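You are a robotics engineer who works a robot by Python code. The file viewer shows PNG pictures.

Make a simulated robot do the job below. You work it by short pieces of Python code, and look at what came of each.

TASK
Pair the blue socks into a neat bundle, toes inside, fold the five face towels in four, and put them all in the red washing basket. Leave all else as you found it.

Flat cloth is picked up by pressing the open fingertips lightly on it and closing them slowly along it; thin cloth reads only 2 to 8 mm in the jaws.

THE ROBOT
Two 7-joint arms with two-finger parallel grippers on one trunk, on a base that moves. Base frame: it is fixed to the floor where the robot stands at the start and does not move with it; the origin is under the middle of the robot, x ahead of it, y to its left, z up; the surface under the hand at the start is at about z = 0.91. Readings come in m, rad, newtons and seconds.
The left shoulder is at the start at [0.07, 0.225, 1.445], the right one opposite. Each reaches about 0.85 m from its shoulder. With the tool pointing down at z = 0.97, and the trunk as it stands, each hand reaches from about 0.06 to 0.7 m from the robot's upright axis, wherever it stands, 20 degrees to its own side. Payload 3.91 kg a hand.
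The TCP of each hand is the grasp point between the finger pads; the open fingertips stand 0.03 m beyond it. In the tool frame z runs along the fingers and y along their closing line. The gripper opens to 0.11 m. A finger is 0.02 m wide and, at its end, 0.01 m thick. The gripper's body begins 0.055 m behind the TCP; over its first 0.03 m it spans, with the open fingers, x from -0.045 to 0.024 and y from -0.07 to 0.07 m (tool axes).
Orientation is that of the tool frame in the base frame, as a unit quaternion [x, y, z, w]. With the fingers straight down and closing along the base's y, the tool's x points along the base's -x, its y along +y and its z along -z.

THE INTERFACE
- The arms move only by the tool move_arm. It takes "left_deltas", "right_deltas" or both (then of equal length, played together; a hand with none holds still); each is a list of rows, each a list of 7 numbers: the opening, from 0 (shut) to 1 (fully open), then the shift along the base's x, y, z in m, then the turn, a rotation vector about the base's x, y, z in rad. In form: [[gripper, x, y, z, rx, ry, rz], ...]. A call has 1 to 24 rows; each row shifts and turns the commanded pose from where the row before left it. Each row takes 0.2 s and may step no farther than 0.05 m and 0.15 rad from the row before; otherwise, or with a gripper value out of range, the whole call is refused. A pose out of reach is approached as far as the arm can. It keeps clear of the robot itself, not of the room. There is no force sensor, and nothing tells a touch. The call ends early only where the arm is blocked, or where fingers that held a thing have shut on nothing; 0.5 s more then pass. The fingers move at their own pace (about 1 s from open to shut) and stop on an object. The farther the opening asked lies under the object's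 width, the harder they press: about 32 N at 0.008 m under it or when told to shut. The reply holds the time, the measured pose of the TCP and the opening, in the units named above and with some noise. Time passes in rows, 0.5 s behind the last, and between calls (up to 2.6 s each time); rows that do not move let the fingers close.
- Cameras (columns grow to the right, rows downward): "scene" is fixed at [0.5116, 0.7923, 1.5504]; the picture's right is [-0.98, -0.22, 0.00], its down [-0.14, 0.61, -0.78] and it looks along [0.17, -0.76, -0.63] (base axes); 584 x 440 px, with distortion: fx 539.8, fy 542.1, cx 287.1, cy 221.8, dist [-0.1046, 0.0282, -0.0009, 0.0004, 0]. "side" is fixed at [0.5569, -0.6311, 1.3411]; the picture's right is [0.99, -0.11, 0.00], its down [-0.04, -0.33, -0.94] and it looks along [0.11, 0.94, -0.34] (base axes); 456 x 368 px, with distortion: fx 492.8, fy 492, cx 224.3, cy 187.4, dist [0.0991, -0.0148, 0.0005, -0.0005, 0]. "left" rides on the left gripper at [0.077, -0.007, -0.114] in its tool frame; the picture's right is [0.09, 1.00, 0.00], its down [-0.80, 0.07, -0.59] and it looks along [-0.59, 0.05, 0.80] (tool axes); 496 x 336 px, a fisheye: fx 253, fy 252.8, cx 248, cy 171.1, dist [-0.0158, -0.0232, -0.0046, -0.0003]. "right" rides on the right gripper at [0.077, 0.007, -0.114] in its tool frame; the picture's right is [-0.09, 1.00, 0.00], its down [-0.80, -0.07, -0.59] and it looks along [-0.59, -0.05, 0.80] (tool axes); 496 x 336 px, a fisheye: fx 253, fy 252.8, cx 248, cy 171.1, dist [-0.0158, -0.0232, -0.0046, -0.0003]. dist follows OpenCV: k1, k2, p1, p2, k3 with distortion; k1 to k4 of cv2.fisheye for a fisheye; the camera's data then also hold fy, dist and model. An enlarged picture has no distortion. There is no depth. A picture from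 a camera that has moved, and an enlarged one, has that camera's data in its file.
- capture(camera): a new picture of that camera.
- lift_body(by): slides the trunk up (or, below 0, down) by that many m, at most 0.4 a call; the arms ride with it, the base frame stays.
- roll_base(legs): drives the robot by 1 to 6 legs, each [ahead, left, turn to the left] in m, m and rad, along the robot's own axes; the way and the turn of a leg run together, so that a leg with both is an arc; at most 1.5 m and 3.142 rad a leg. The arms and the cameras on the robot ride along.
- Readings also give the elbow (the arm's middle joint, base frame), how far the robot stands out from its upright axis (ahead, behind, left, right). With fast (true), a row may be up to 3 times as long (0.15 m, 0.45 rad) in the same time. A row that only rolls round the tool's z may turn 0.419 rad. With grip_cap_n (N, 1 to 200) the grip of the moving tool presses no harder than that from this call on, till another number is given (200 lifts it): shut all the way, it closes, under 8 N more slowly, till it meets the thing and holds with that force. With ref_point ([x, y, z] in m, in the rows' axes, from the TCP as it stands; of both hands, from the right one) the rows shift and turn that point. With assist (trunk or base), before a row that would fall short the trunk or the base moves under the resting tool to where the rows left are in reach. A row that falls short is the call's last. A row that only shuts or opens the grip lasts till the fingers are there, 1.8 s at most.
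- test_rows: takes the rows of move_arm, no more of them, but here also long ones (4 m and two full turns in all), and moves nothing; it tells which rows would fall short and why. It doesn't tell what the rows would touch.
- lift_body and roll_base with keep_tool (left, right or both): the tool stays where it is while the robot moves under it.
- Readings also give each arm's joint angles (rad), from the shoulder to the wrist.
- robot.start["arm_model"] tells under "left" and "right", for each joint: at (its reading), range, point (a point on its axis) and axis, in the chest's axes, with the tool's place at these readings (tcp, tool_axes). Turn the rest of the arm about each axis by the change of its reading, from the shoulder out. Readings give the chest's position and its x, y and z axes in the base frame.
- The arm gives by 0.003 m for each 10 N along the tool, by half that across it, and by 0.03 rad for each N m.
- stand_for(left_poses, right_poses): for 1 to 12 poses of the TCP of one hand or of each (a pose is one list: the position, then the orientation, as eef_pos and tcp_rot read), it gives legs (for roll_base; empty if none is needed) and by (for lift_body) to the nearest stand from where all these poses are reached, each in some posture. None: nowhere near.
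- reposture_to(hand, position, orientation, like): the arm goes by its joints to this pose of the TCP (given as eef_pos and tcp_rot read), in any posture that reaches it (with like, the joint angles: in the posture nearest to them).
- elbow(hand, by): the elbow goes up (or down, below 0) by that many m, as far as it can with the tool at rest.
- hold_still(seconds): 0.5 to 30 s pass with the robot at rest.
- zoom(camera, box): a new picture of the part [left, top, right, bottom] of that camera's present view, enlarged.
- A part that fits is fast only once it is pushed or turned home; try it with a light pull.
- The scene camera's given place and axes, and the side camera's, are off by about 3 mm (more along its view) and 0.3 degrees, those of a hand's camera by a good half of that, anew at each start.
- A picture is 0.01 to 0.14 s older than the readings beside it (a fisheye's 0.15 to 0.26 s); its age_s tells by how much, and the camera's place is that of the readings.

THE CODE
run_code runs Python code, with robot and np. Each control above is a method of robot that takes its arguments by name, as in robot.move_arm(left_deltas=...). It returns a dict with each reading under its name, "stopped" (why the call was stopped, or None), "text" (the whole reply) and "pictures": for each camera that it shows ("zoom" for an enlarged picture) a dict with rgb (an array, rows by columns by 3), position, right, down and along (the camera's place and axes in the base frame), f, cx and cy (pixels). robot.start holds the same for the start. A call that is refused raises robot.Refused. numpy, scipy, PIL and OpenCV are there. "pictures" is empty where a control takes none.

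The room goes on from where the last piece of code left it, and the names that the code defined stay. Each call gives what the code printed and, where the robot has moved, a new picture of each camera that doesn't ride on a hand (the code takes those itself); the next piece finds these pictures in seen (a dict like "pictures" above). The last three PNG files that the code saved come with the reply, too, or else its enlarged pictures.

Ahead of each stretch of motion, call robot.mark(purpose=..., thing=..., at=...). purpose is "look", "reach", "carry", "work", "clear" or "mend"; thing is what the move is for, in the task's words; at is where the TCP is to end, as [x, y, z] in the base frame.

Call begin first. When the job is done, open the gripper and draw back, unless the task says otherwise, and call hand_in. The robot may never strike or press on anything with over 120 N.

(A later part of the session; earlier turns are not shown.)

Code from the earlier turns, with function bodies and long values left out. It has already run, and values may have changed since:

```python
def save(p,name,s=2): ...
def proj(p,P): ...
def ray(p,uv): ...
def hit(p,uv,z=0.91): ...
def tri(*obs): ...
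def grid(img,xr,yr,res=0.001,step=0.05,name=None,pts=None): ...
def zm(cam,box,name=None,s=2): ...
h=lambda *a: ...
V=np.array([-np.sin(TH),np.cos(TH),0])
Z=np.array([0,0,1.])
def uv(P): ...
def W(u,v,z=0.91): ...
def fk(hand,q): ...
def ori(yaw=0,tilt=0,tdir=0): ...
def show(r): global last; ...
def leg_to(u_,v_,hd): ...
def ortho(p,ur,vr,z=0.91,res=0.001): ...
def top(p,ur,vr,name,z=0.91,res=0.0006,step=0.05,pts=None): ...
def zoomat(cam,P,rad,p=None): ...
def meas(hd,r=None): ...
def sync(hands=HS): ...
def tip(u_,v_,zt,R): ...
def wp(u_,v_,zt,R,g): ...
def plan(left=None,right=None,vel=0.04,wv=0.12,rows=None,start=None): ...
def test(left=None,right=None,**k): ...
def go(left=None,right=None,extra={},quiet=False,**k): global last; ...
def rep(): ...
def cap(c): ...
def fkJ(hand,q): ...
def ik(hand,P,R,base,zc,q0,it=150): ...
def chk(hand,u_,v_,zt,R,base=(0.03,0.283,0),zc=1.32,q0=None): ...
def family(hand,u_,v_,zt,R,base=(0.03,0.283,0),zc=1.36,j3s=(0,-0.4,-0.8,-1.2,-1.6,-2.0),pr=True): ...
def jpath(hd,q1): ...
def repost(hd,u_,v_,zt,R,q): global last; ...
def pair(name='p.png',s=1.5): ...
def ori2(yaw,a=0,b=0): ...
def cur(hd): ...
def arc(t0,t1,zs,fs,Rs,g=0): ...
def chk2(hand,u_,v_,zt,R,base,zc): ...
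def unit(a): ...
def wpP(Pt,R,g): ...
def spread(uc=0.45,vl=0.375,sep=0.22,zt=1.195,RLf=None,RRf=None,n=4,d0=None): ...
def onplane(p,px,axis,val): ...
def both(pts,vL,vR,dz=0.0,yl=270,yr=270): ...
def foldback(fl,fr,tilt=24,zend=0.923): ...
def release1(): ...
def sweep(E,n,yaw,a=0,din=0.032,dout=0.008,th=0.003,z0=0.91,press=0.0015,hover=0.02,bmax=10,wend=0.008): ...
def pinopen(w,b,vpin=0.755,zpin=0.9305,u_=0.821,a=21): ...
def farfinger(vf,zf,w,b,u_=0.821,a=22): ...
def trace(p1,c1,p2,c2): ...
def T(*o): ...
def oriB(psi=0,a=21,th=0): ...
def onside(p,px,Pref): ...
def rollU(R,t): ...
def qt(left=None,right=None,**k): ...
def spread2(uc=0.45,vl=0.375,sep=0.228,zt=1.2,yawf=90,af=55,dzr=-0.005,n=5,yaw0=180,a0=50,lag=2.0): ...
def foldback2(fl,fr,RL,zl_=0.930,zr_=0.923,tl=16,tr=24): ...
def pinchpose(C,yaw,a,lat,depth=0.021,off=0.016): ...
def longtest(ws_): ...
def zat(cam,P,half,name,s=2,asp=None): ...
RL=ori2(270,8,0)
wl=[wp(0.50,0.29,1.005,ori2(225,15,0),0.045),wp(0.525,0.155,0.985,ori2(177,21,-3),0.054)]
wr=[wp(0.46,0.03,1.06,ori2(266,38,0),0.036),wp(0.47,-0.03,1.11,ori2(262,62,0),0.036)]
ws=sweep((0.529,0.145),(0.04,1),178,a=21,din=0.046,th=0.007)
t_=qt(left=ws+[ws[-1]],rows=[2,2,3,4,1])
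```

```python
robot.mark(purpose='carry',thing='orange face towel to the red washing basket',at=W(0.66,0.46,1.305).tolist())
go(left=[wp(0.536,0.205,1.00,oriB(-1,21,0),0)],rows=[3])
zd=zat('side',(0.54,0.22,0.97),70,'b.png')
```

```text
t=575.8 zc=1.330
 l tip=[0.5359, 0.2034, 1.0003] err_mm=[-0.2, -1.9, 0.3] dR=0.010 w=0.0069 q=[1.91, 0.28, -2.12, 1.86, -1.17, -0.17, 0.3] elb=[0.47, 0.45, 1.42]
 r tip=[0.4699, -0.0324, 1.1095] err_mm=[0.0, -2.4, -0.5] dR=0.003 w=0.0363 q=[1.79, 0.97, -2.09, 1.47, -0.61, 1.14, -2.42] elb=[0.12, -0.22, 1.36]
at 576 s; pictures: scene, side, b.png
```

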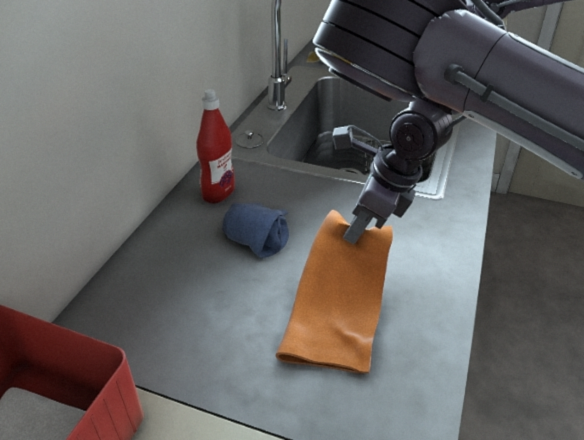

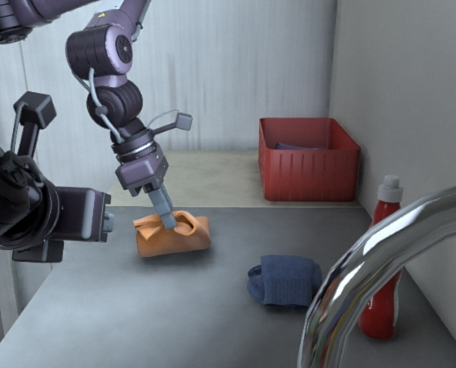

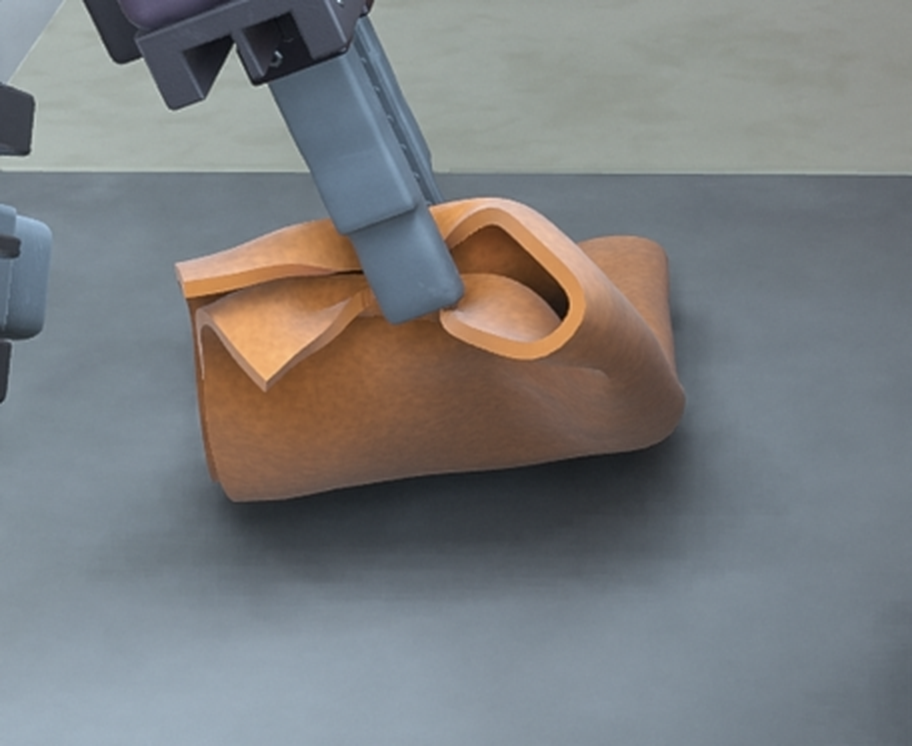

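```python
ws=[wp(0.55,0.25,1.12,oriB(0,21,0),0),wp(0.60,0.35,1.235,oriB(0,21,0),0),wp(0.66,0.46,1.305,oriB(0,21,0),0)]
t_=qt(left=ws,rows=[4,5,6]); print(t_)
if 'every row' in t_:
    go(left=ws,rows=[4,5,6])
    last=robot.hold_still(seconds=1.0)
    zd=zat('side',(0.67,0.47,1.17),95,'b.png')
    zc=zat('scene',(0.67,0.47,1.12),150,'a.png',2)
```

```text
every row is in reach
t=580.1 zc=1.331
 l tip=[0.6601, 0.4597, 1.3058] err_mm=[-0.0, -0.3, 0.8] dR=0.005 w=0.0069 q=[2.75, 0.85, -2.39, 1.68, -1.47, 0.39, -0.63] elb=[0.34, 0.66, 1.52]
 r tip=[0.47, -0.0303, 1.11] err_mm=[0.0, -0.3, 0.0] dR=0.005 w=0.0363 q=[1.79, 0.97, -2.09, 1.46, -0.61, 1.14, -2.42] elb=[0.12, -0.22, 1.36]
at 581 s; pictures: scene, side, b.png, a.png
```

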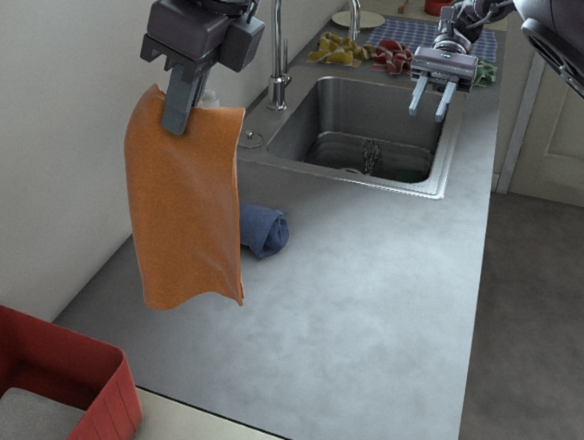

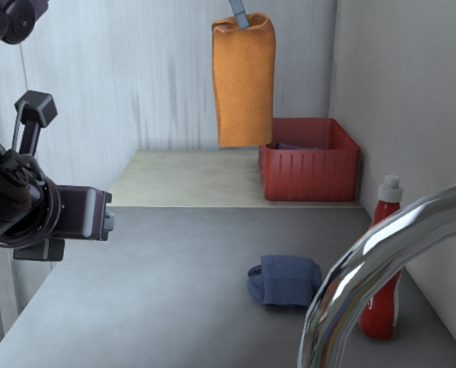

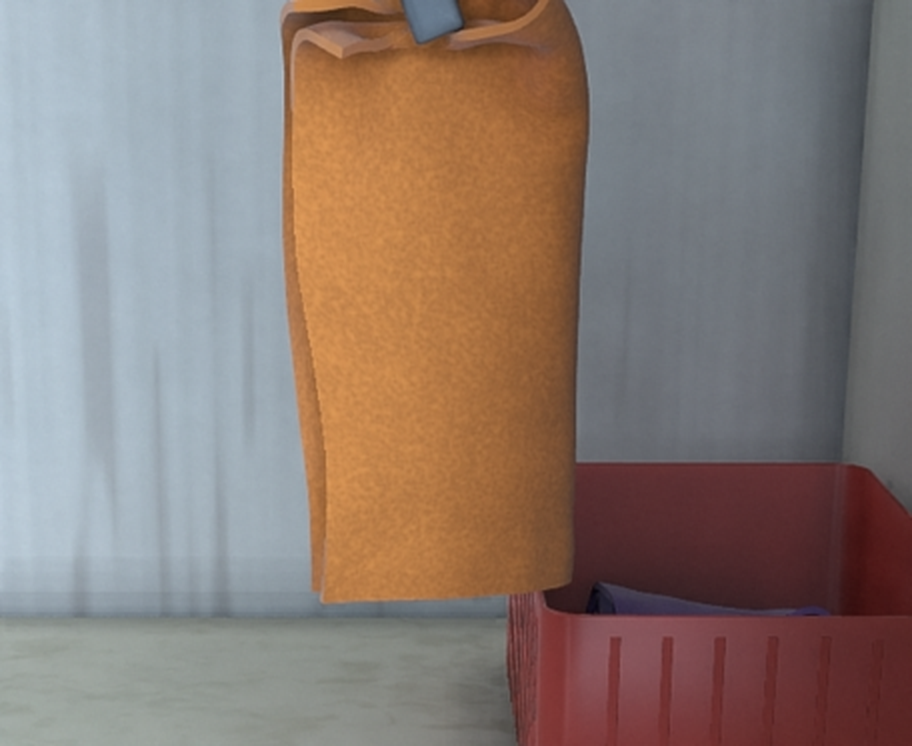

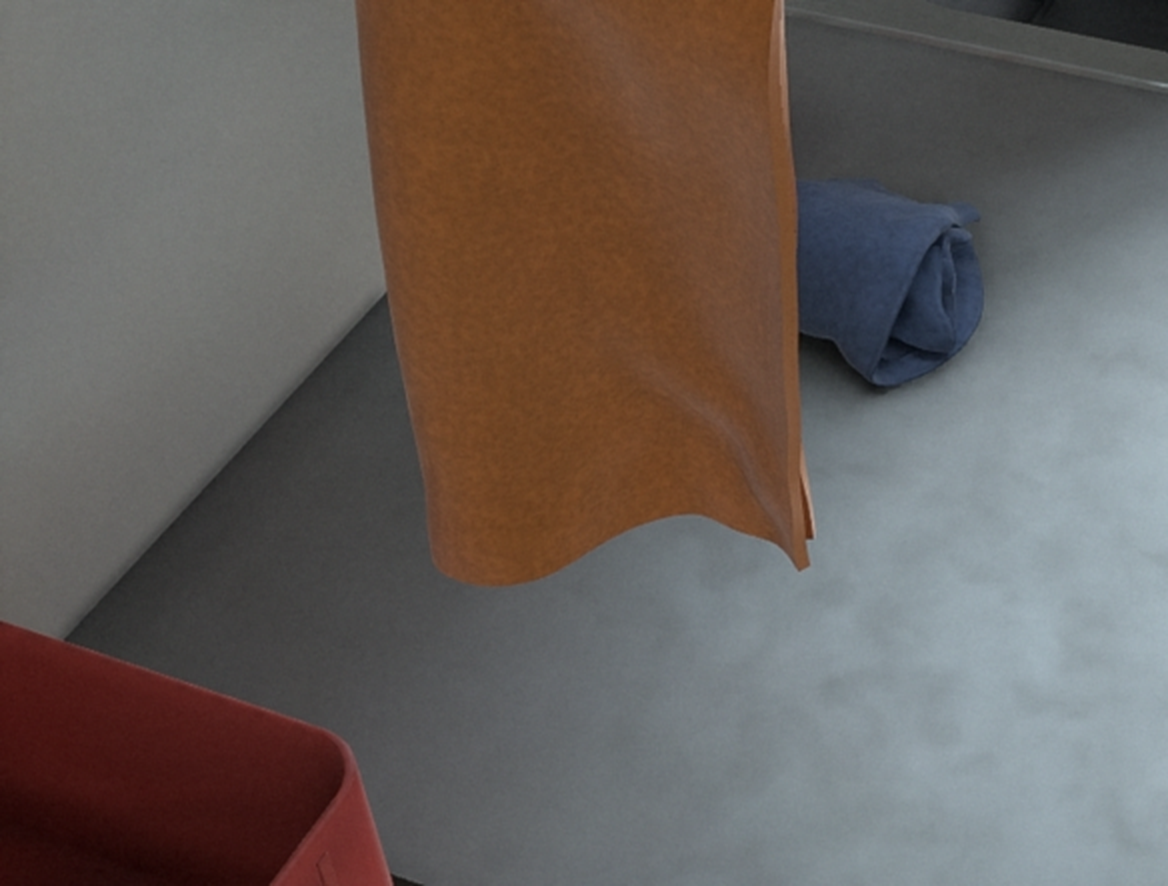

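```python
a=T((zd,h(313,591)),(zc,h(803,569)))
a2=T((zd,h(324,603)),(zc,h(813,538)))
b=T((zd,h(571,580)),(zc,h(436,565)))
print('yaw',np.degrees(np.arctan2(b[1]-a[1],b[0]-a[0])),np.degrees(np.arctan2(b[1]-a2[1],b[0]-a2[0])))
pl=cap('left'); save(pl,'a.png',2)
top(pl,(0.68,0.96),(0.50,0.92),'b.png',z=0.96,res=0.0004,step=0.02)
```

```text
[0.6084 0.4605 1.0742] [0.1 0.1]
[0.6126 0.4457 1.0723] [0.9 0.9]
[0.7229 0.4934 1.0695] [2.6 2.6]
yaw 16.070538149089245 23.4131395568988
at 581 s; pictures: a.png, b.png
```

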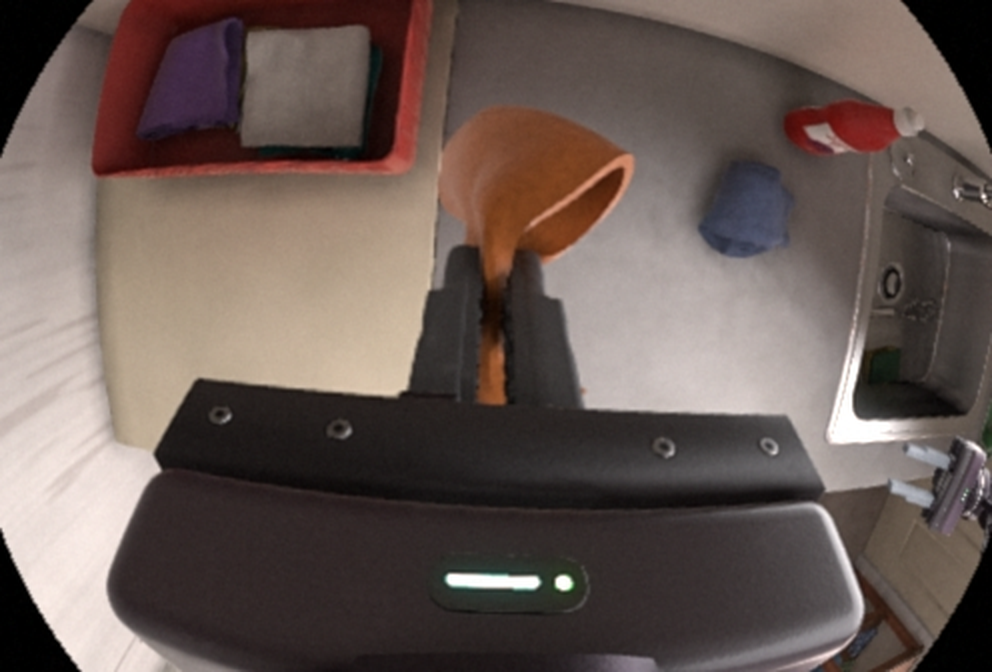

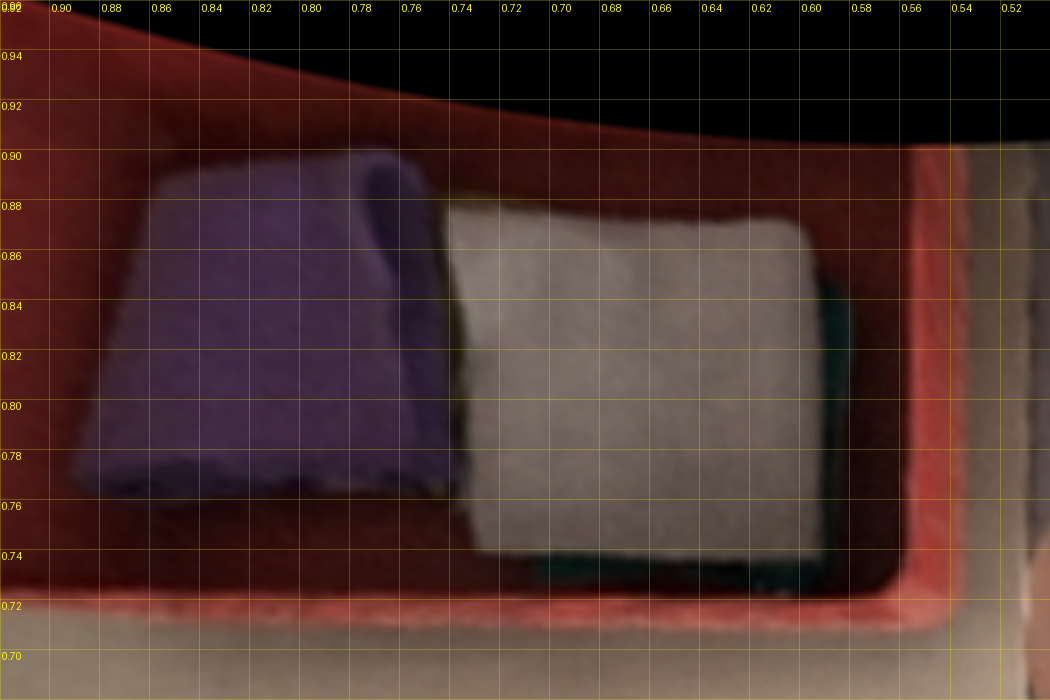

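```python
ve=0.708; zf=0.96; L=0.234; psi=-13
for aa in (21,24,27):
    ws=[wp(0.745,0.55,1.312,oriB(psi*0.4,(21+aa)/2+0.5,0),0),wp(0.802,0.665,1.292,oriB(psi*0.8,aa,0),0),wp(0.812,ve-0.012,zf+0.262,oriB(psi,aa-1,0),0)]
    t_=qt(left=ws,rows=[4,5,4]); print(aa,t_[:200])
    if 'every row' in t_: break
```

```text
21 left hand would fall short: row 9, 10 (row 9: joint 3, 5 at its end (1 is at the shoulder); short by 0.005 m and 0.0 rad; another posture of the arm reaches the last pose; with assist the robot looks 
24 every row is in reach
at 581 s; pictures: scene, side
```

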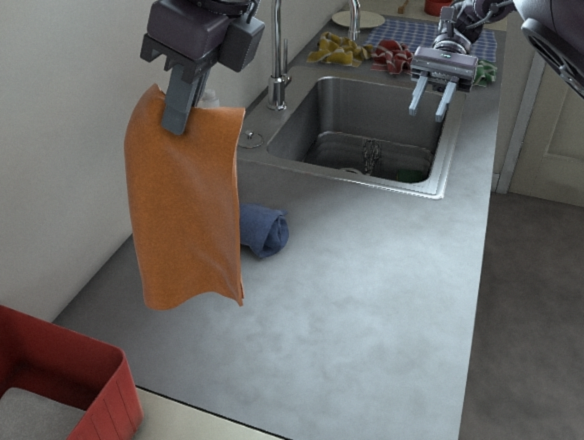

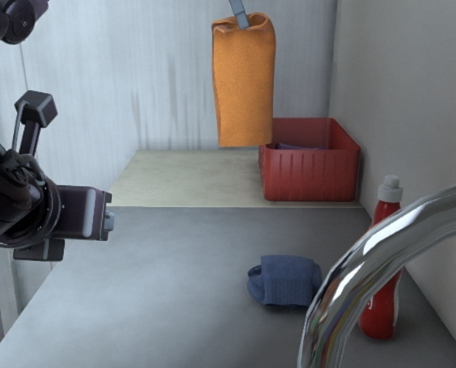

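```python
robot.mark(purpose='carry',thing='orange face towel into the red washing basket',at=W(0.812,ve-0.012,zf+0.262).tolist())
go(left=ws,rows=[4,5,4])
last=robot.hold_still(seconds=0.6)
zd=zat('side',(0.81,0.69,1.1),75,'b.png')
zc=zm('scene',[0,240,200,440],'a.png',2)
pl,pr=pair('c.png')
```

```text
t=584.4 zc=1.331
 l tip=[0.8138, 0.6981, 1.2223] err_mm=[1.7, 2.1, 0.3] dR=0.003 w=0.0069 q=[2.23, 0.9, -2.45, 0.61, -1.26, 0.59, -1.71] elb=[0.42, 0.64, 1.44]
 r tip=[0.4706, -0.029, 1.1104] err_mm=[0.7, 1.0, 0.4] dR=0.005 w=0.0363 q=[1.79, 0.97, -2.09, 1.47, -0.61, 1.14, -2.42] elb=[0.12, -0.22, 1.36]
at 586 s; pictures: scene, side, b.png, a.png, c.png
```

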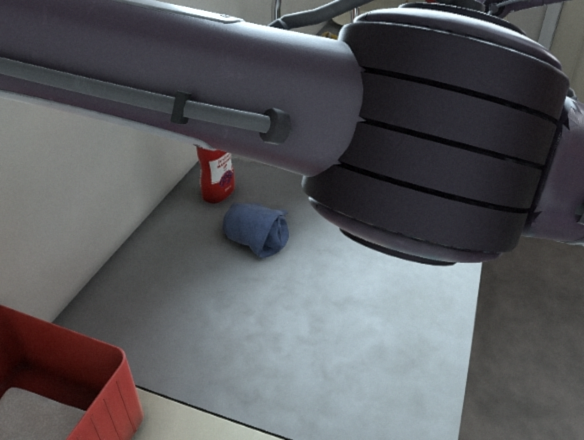

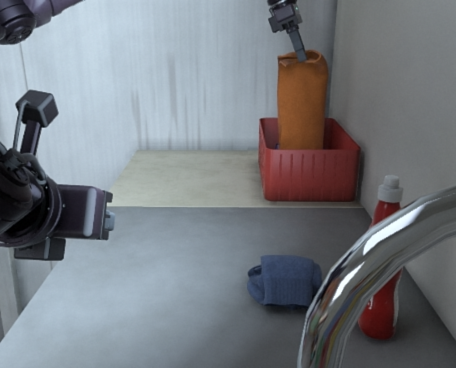

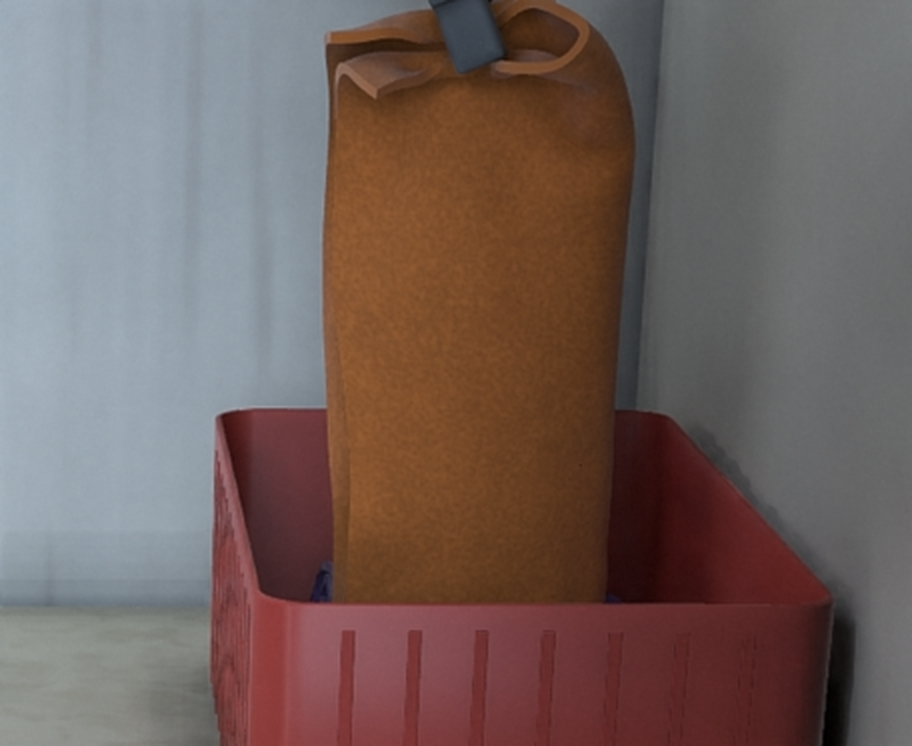

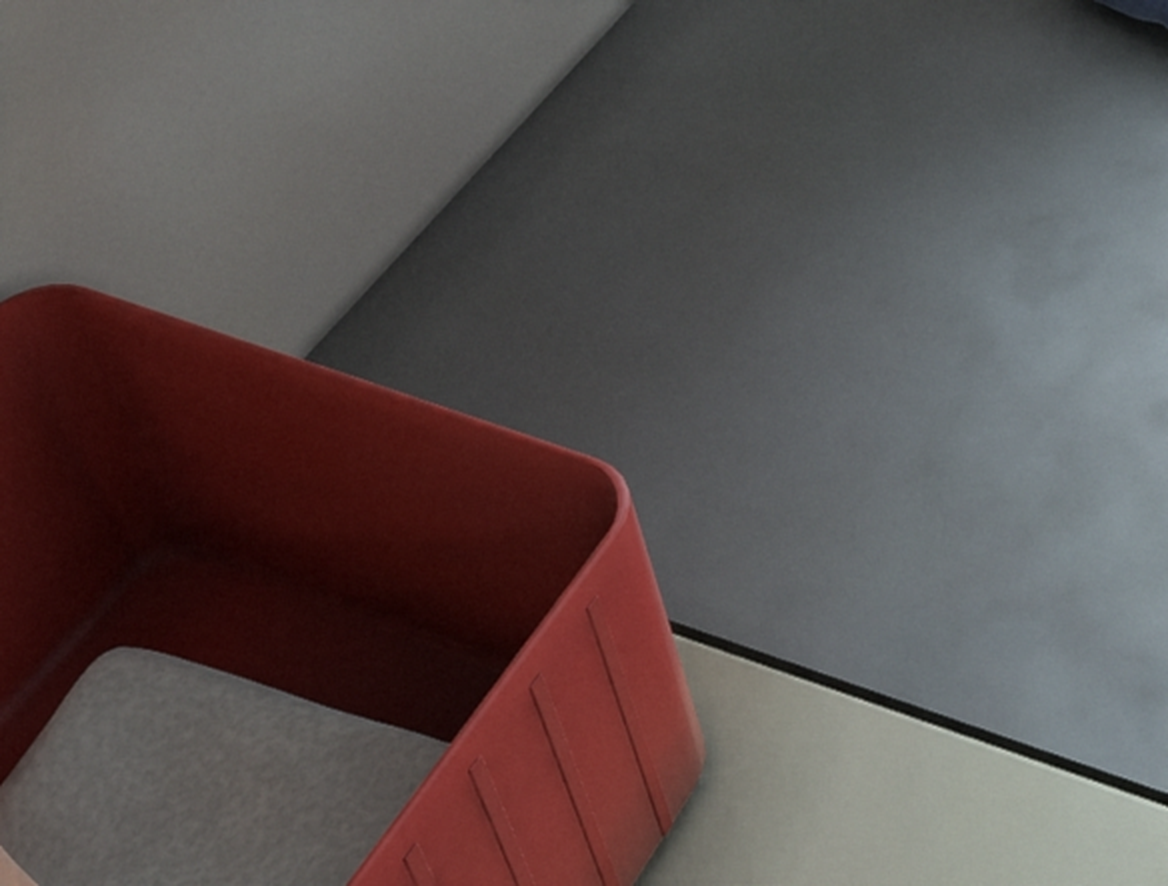

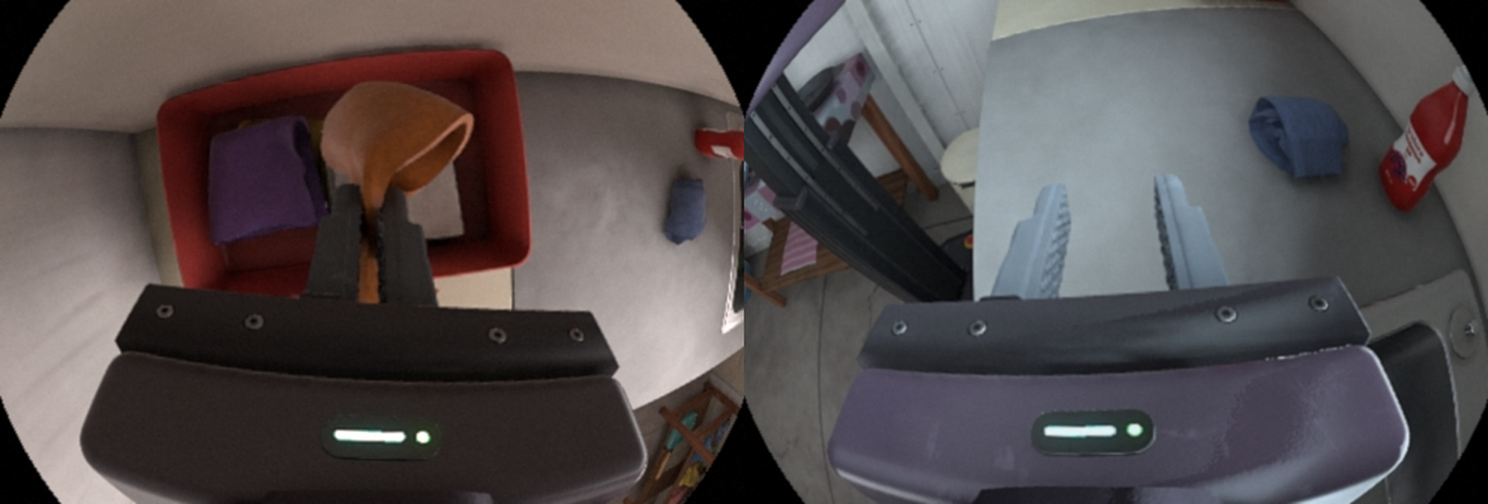

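```python
print(onplane(zd,h(334,598),V,0.70),onplane(zd,h(606,598),V,0.712))
print(T((zc,h(115,648)),(pl,((457/1.5),(165/1.5)))))
ws=[wp(0.810,ve-0.020,zf+L,oriB(-13,22,0),0),wp(0.810,ve-0.052,zf+0.193,oriB(-10,21,0),0),wp(0.810,ve-0.113,zf+0.127,oriB(-3,21,0),0)]
print(qt(left=ws,rows=[2,3,4]))
```

```text
[0.7624 0.7    1.0003] [0.8815 0.712  0.9973]
[0.8222 0.6204 1.033 ] [11.9 11.9]
[0.8222 0.6204 1.033 ]
every row is in reach
at 586 s; pictures: scene, side
```

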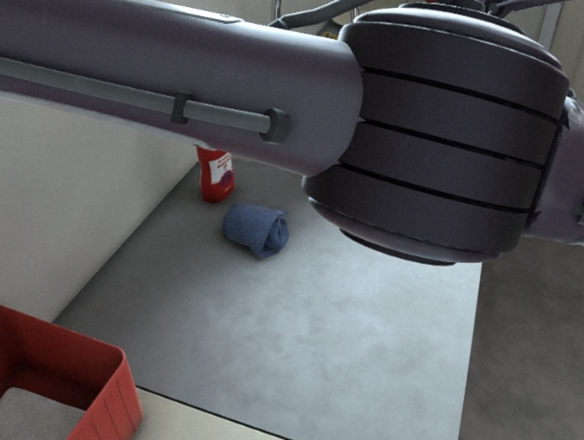

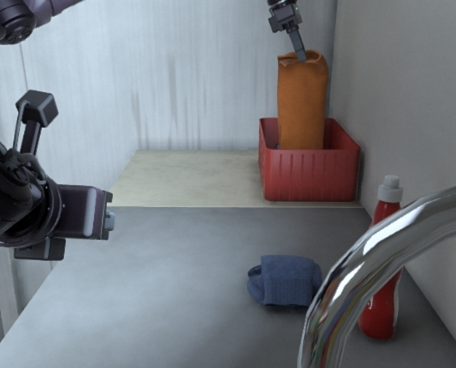

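```python
for z_ in (0.95,0.96,0.97): print(onplane(zc,h(112,650),Z,z_))
ws=[wp(0.805,ve-0.020,zf+L,oriB(-13,22,0),0),wp(0.804,ve-0.052,zf+0.193,oriB(-10,21,0),0),wp(0.804,ve-0.113,zf+0.127,oriB(-3,21,0),0)]
robot.mark(purpose='work',thing='orange face towel, second fold in the basket',at=W(0.804,ve-0.113,zf+0.127).tolist())
go(left=ws,rows=[2,3,4])
zd=zat('side',(0.81,0.65,1.05),60,'b.png')
pl=cap('left'); save(pl,'a.png',2)
top(pl,(0.70,0.94),(0.54,0.86),'c.png',z=0.965,res=0.0003,step=0.02)
```

```text
[0.8883 0.5992 0.95  ]
[0.8803 0.6034 0.96  ]
[0.8724 0.6075 0.97  ]
t=587.9 zc=1.331
 l tip=[0.8042, 0.5957, 1.0871] err_mm=[0.3, 0.7, 0.1] dR=0.008 w=0.0069 q=[1.96, 1.05, -2.11, 1.1, -1.13, 0.14, -1.2] elb=[0.41, 0.67, 1.38]
 r tip=[0.4703, -0.0298, 1.1101] err_mm=[0.4, 0.2, 0.1] dR=0.005 w=0.0363 q=[1.79, 0.97, -2.09, 1.47, -0.61, 1.14, -2.42] elb=[0.12, -0.22, 1.36]
at 588 s; pictures: scene, side, b.png, a.png, c.png
```

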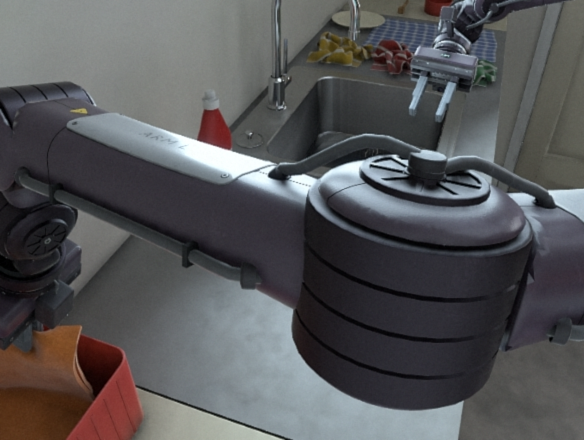

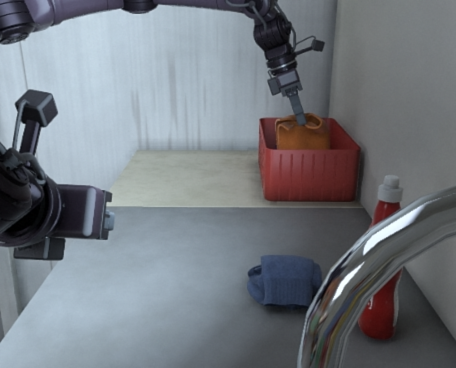

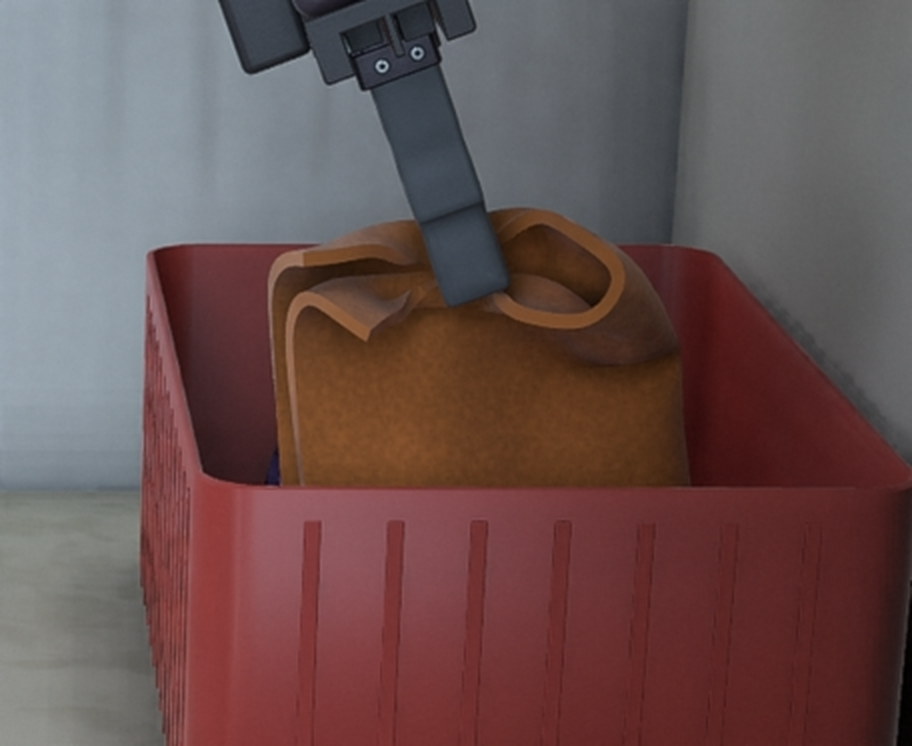

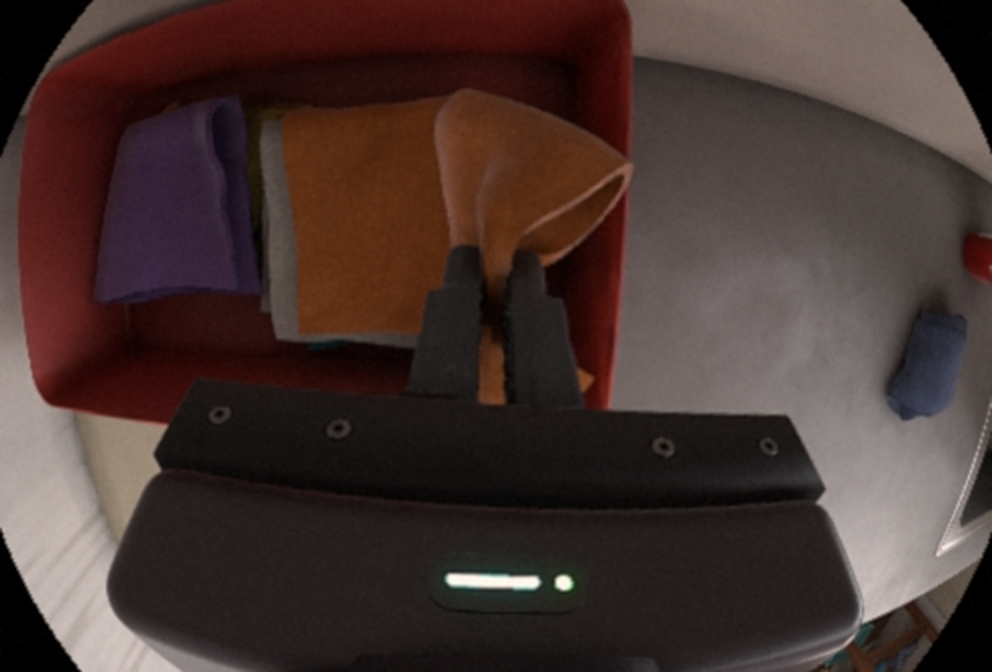

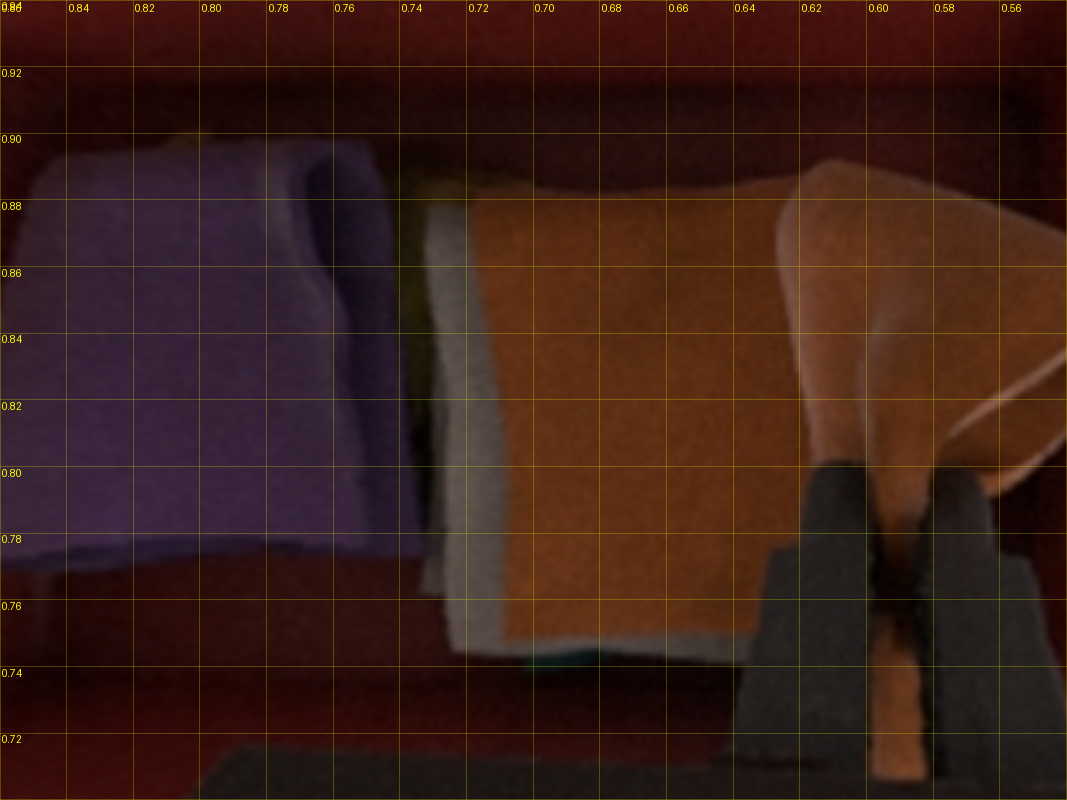

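```python
vt=0.677; zt=0.982
c=cur('left')
ws=[]
for f,g,th,ps_ in ((0.25,0.90,5,-1),(0.66,0.49,14,1),(1.0,0.0,19,2)):
    ws.append(wp(c[0]+f*(0.818-c[0]),c[1]+f*(vt-c[1]),zt+g*(c[2]-zt),oriB(ps_,21.5,th),0))
t_=qt(left=ws,rows=[2,3,4]); print(t_)
if 'every row' in t_:
    go(left=ws,rows=[2,3,4])
    pl=cap('left'); save(pl,'a.png',2)
    top(pl,(0.70,0.94),(0.54,0.86),'c.png',z=0.968,res=0.0003,step=0.02)
    zc=zm('scene',[0,240,200,440],'b.png',2)
```

```text
every row is in reach
t=591.0 zc=1.331
 l tip=[0.8187, 0.6775, 0.9828] err_mm=[0.7, 0.3, 0.8] dR=0.006 w=0.0066 q=[1.54, 1.04, -2.04, 0.63, -0.76, 0.64, -1.23] elb=[0.42, 0.66, 1.32]
 r tip=[0.4704, -0.0295, 1.1102] err_mm=[0.5, 0.5, 0.2] dR=0.005 w=0.0363 q=[1.79, 0.97, -2.09, 1.47, -0.61, 1.14, -2.42] elb=[0.12, -0.22, 1.36]
at 591 s; pictures: scene, side, a.png, c.png, b.png
```

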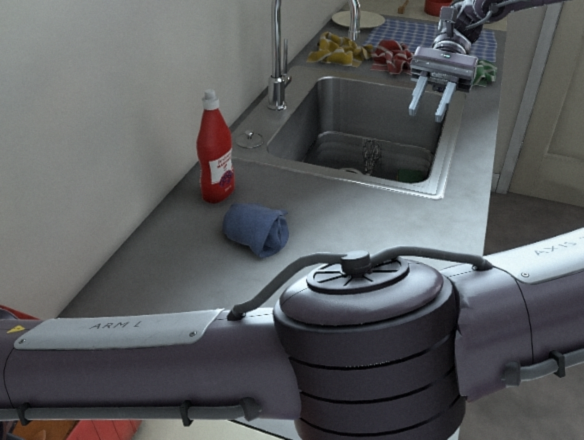

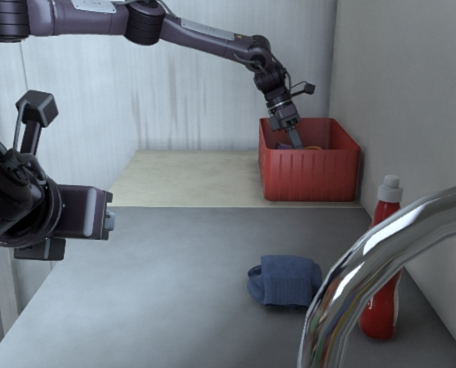

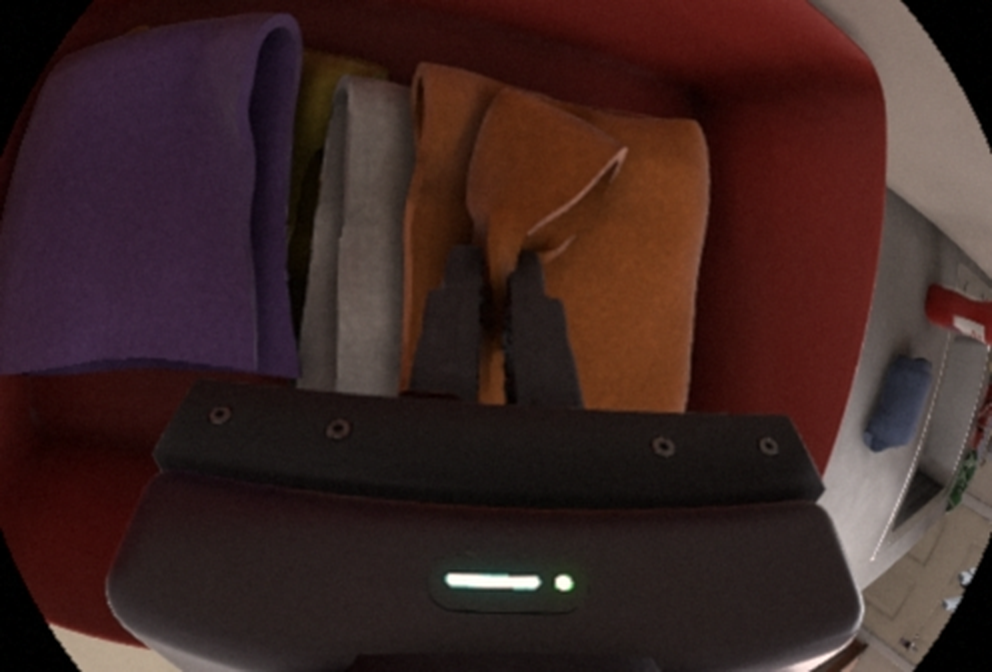

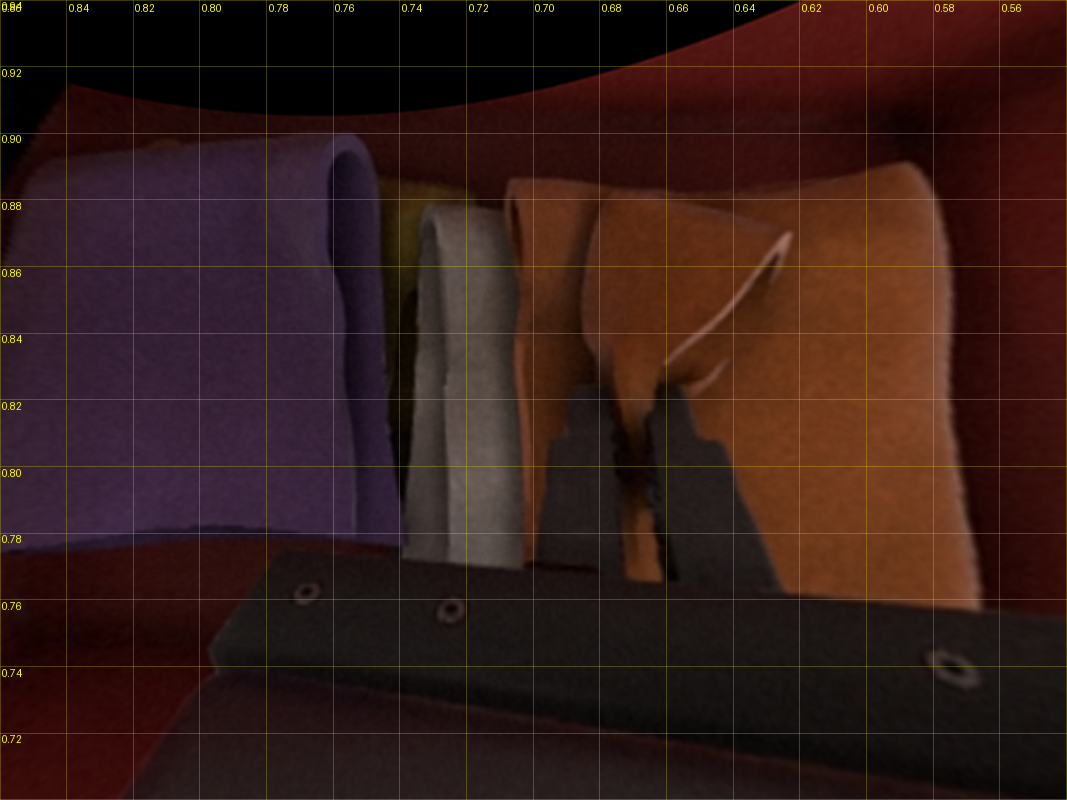

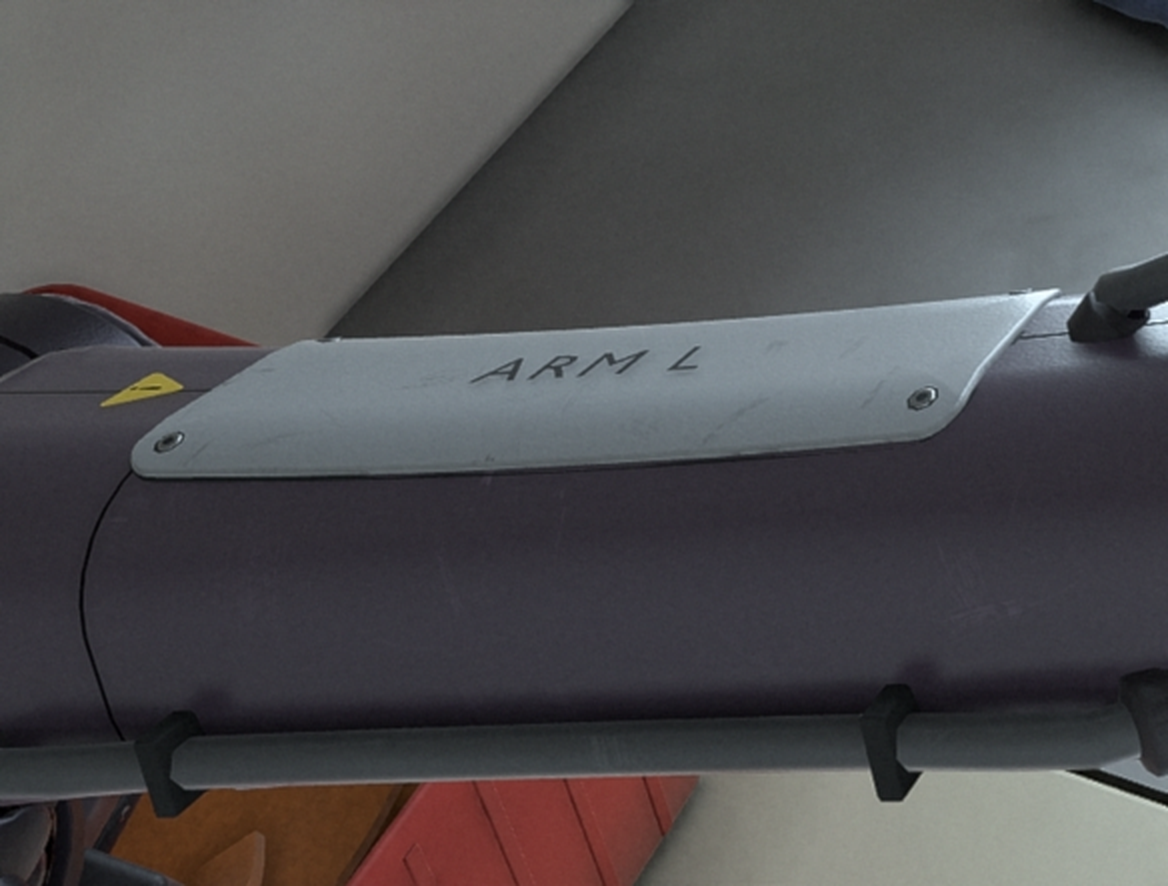

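```python
R=oriB(2,21.5,19)
ws=[wp(0.818,vt+0.010,zt+0.006,R,0.036),wp(0.818,vt+0.013,zt+0.008,R,0.036),wp(0.814,vt+0.032,zt+0.032,oriB(2,21.5,15),0.036),wp(0.785,0.705,1.10,oriB(0,21,4),0.036)]
t_=qt(left=ws,rows=[2,1,2,3]); print(t_)
if 'every row' in t_:
    robot.mark(purpose='clear',thing='orange face towel',at=W(0.785,0.705,1.10).tolist())
    go(left=ws,rows=[2,1,2,3])
    pl=cap('left'); save(pl,'a.png',2); plA=pl
    top(pl,(0.70,0.94),(0.54,0.90),'c.png',z=0.975,res=0.0003,step=0.02)
    zlA=zm('left',[110,0,390,200],'b.png',2)
```

```text
every row is in reach
t=593.1 zc=1.331
 l tip=[0.7843, 0.7053, 1.1011] err_mm=[-0.7, 0.2, 1.2] dR=0.005 w=0.0357 q=[2.04, 1.19, -2.16, 0.95, -1.17, 0.25, -1.41] elb=[0.39, 0.7, 1.38]
 r tip=[0.4698, -0.0297, 1.1104] err_mm=[-0.1, 0.3, 0.4] dR=0.005 w=0.0363 q=[1.79, 0.97, -2.09, 1.46, -0.61, 1.14, -2.42] elb=[0.12, -0.22, 1.36]
at 593 s; pictures: scene, side, a.png, c.png, b.png
```

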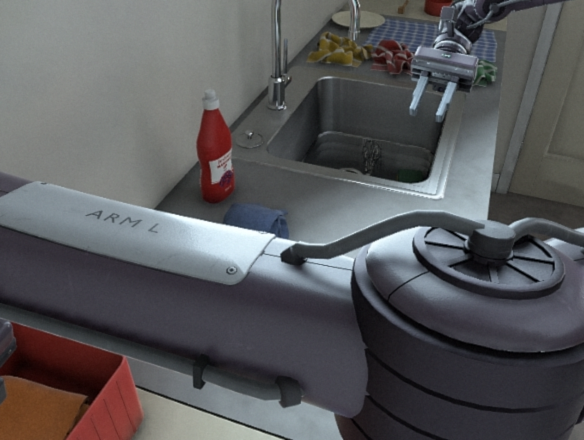

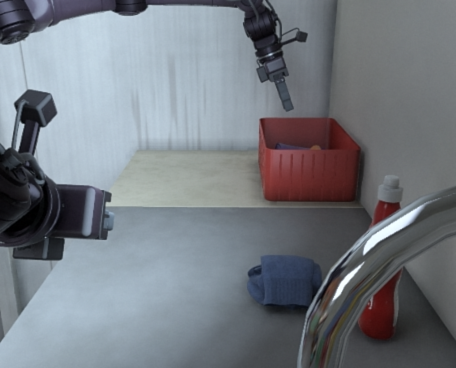

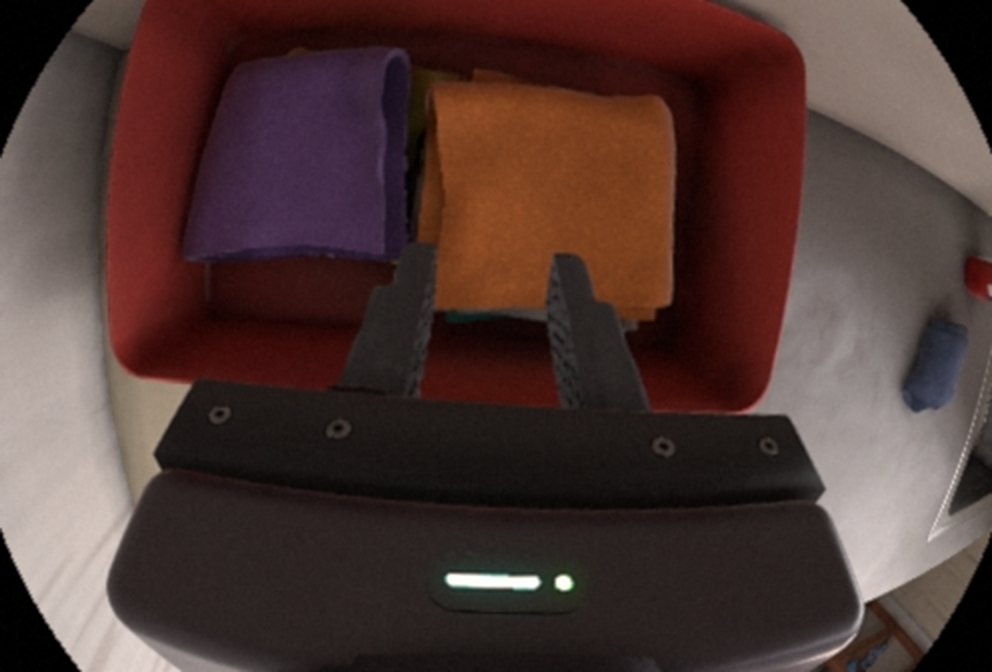

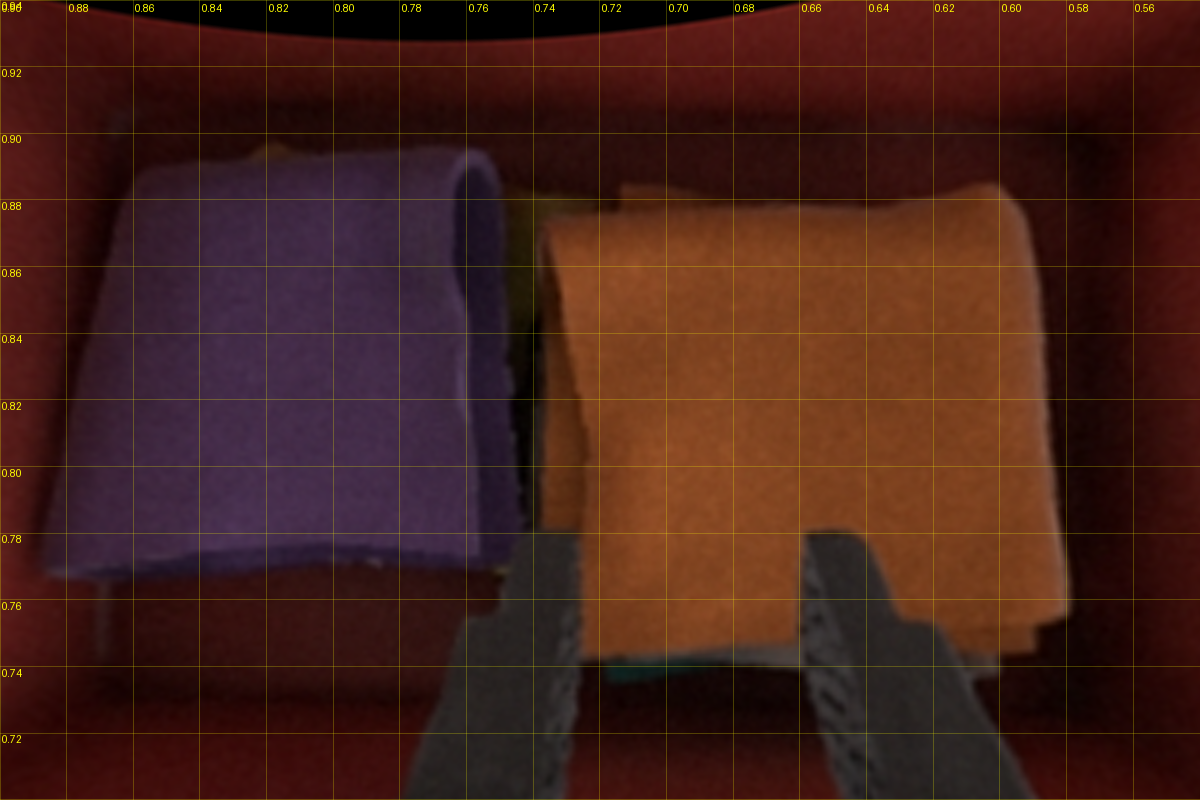

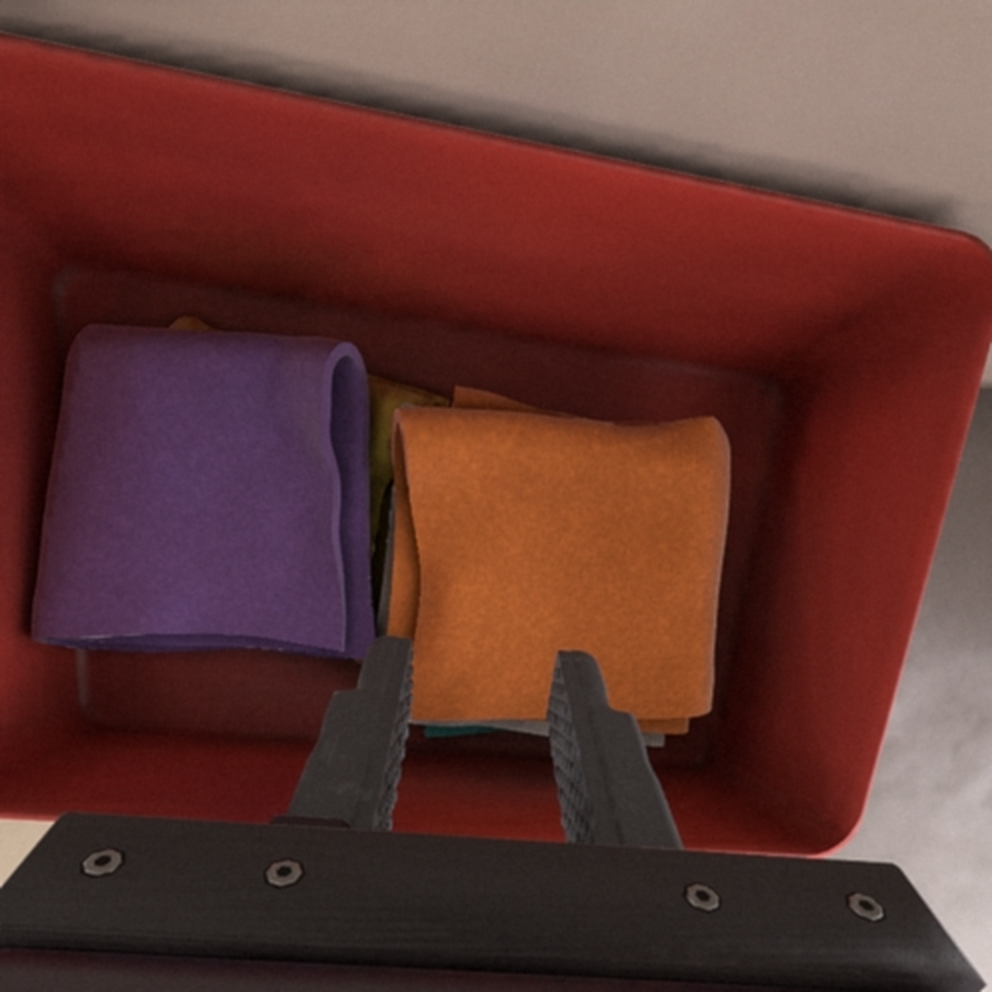

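```python
zd=zat('side',(0.72,0.15,0.94),55,'a.png')
pr=cap('right'); q=proj(pr,W(0.72,0.15,0.94)); print(q)
zr=zm('right',[int(q[0]-55),int(q[1]-55),int(q[0]+55),int(q[1]+55)],'b.png',2)
```

```text
[373.4231  83.7259]
at 593 s; pictures: a.png, b.png
```

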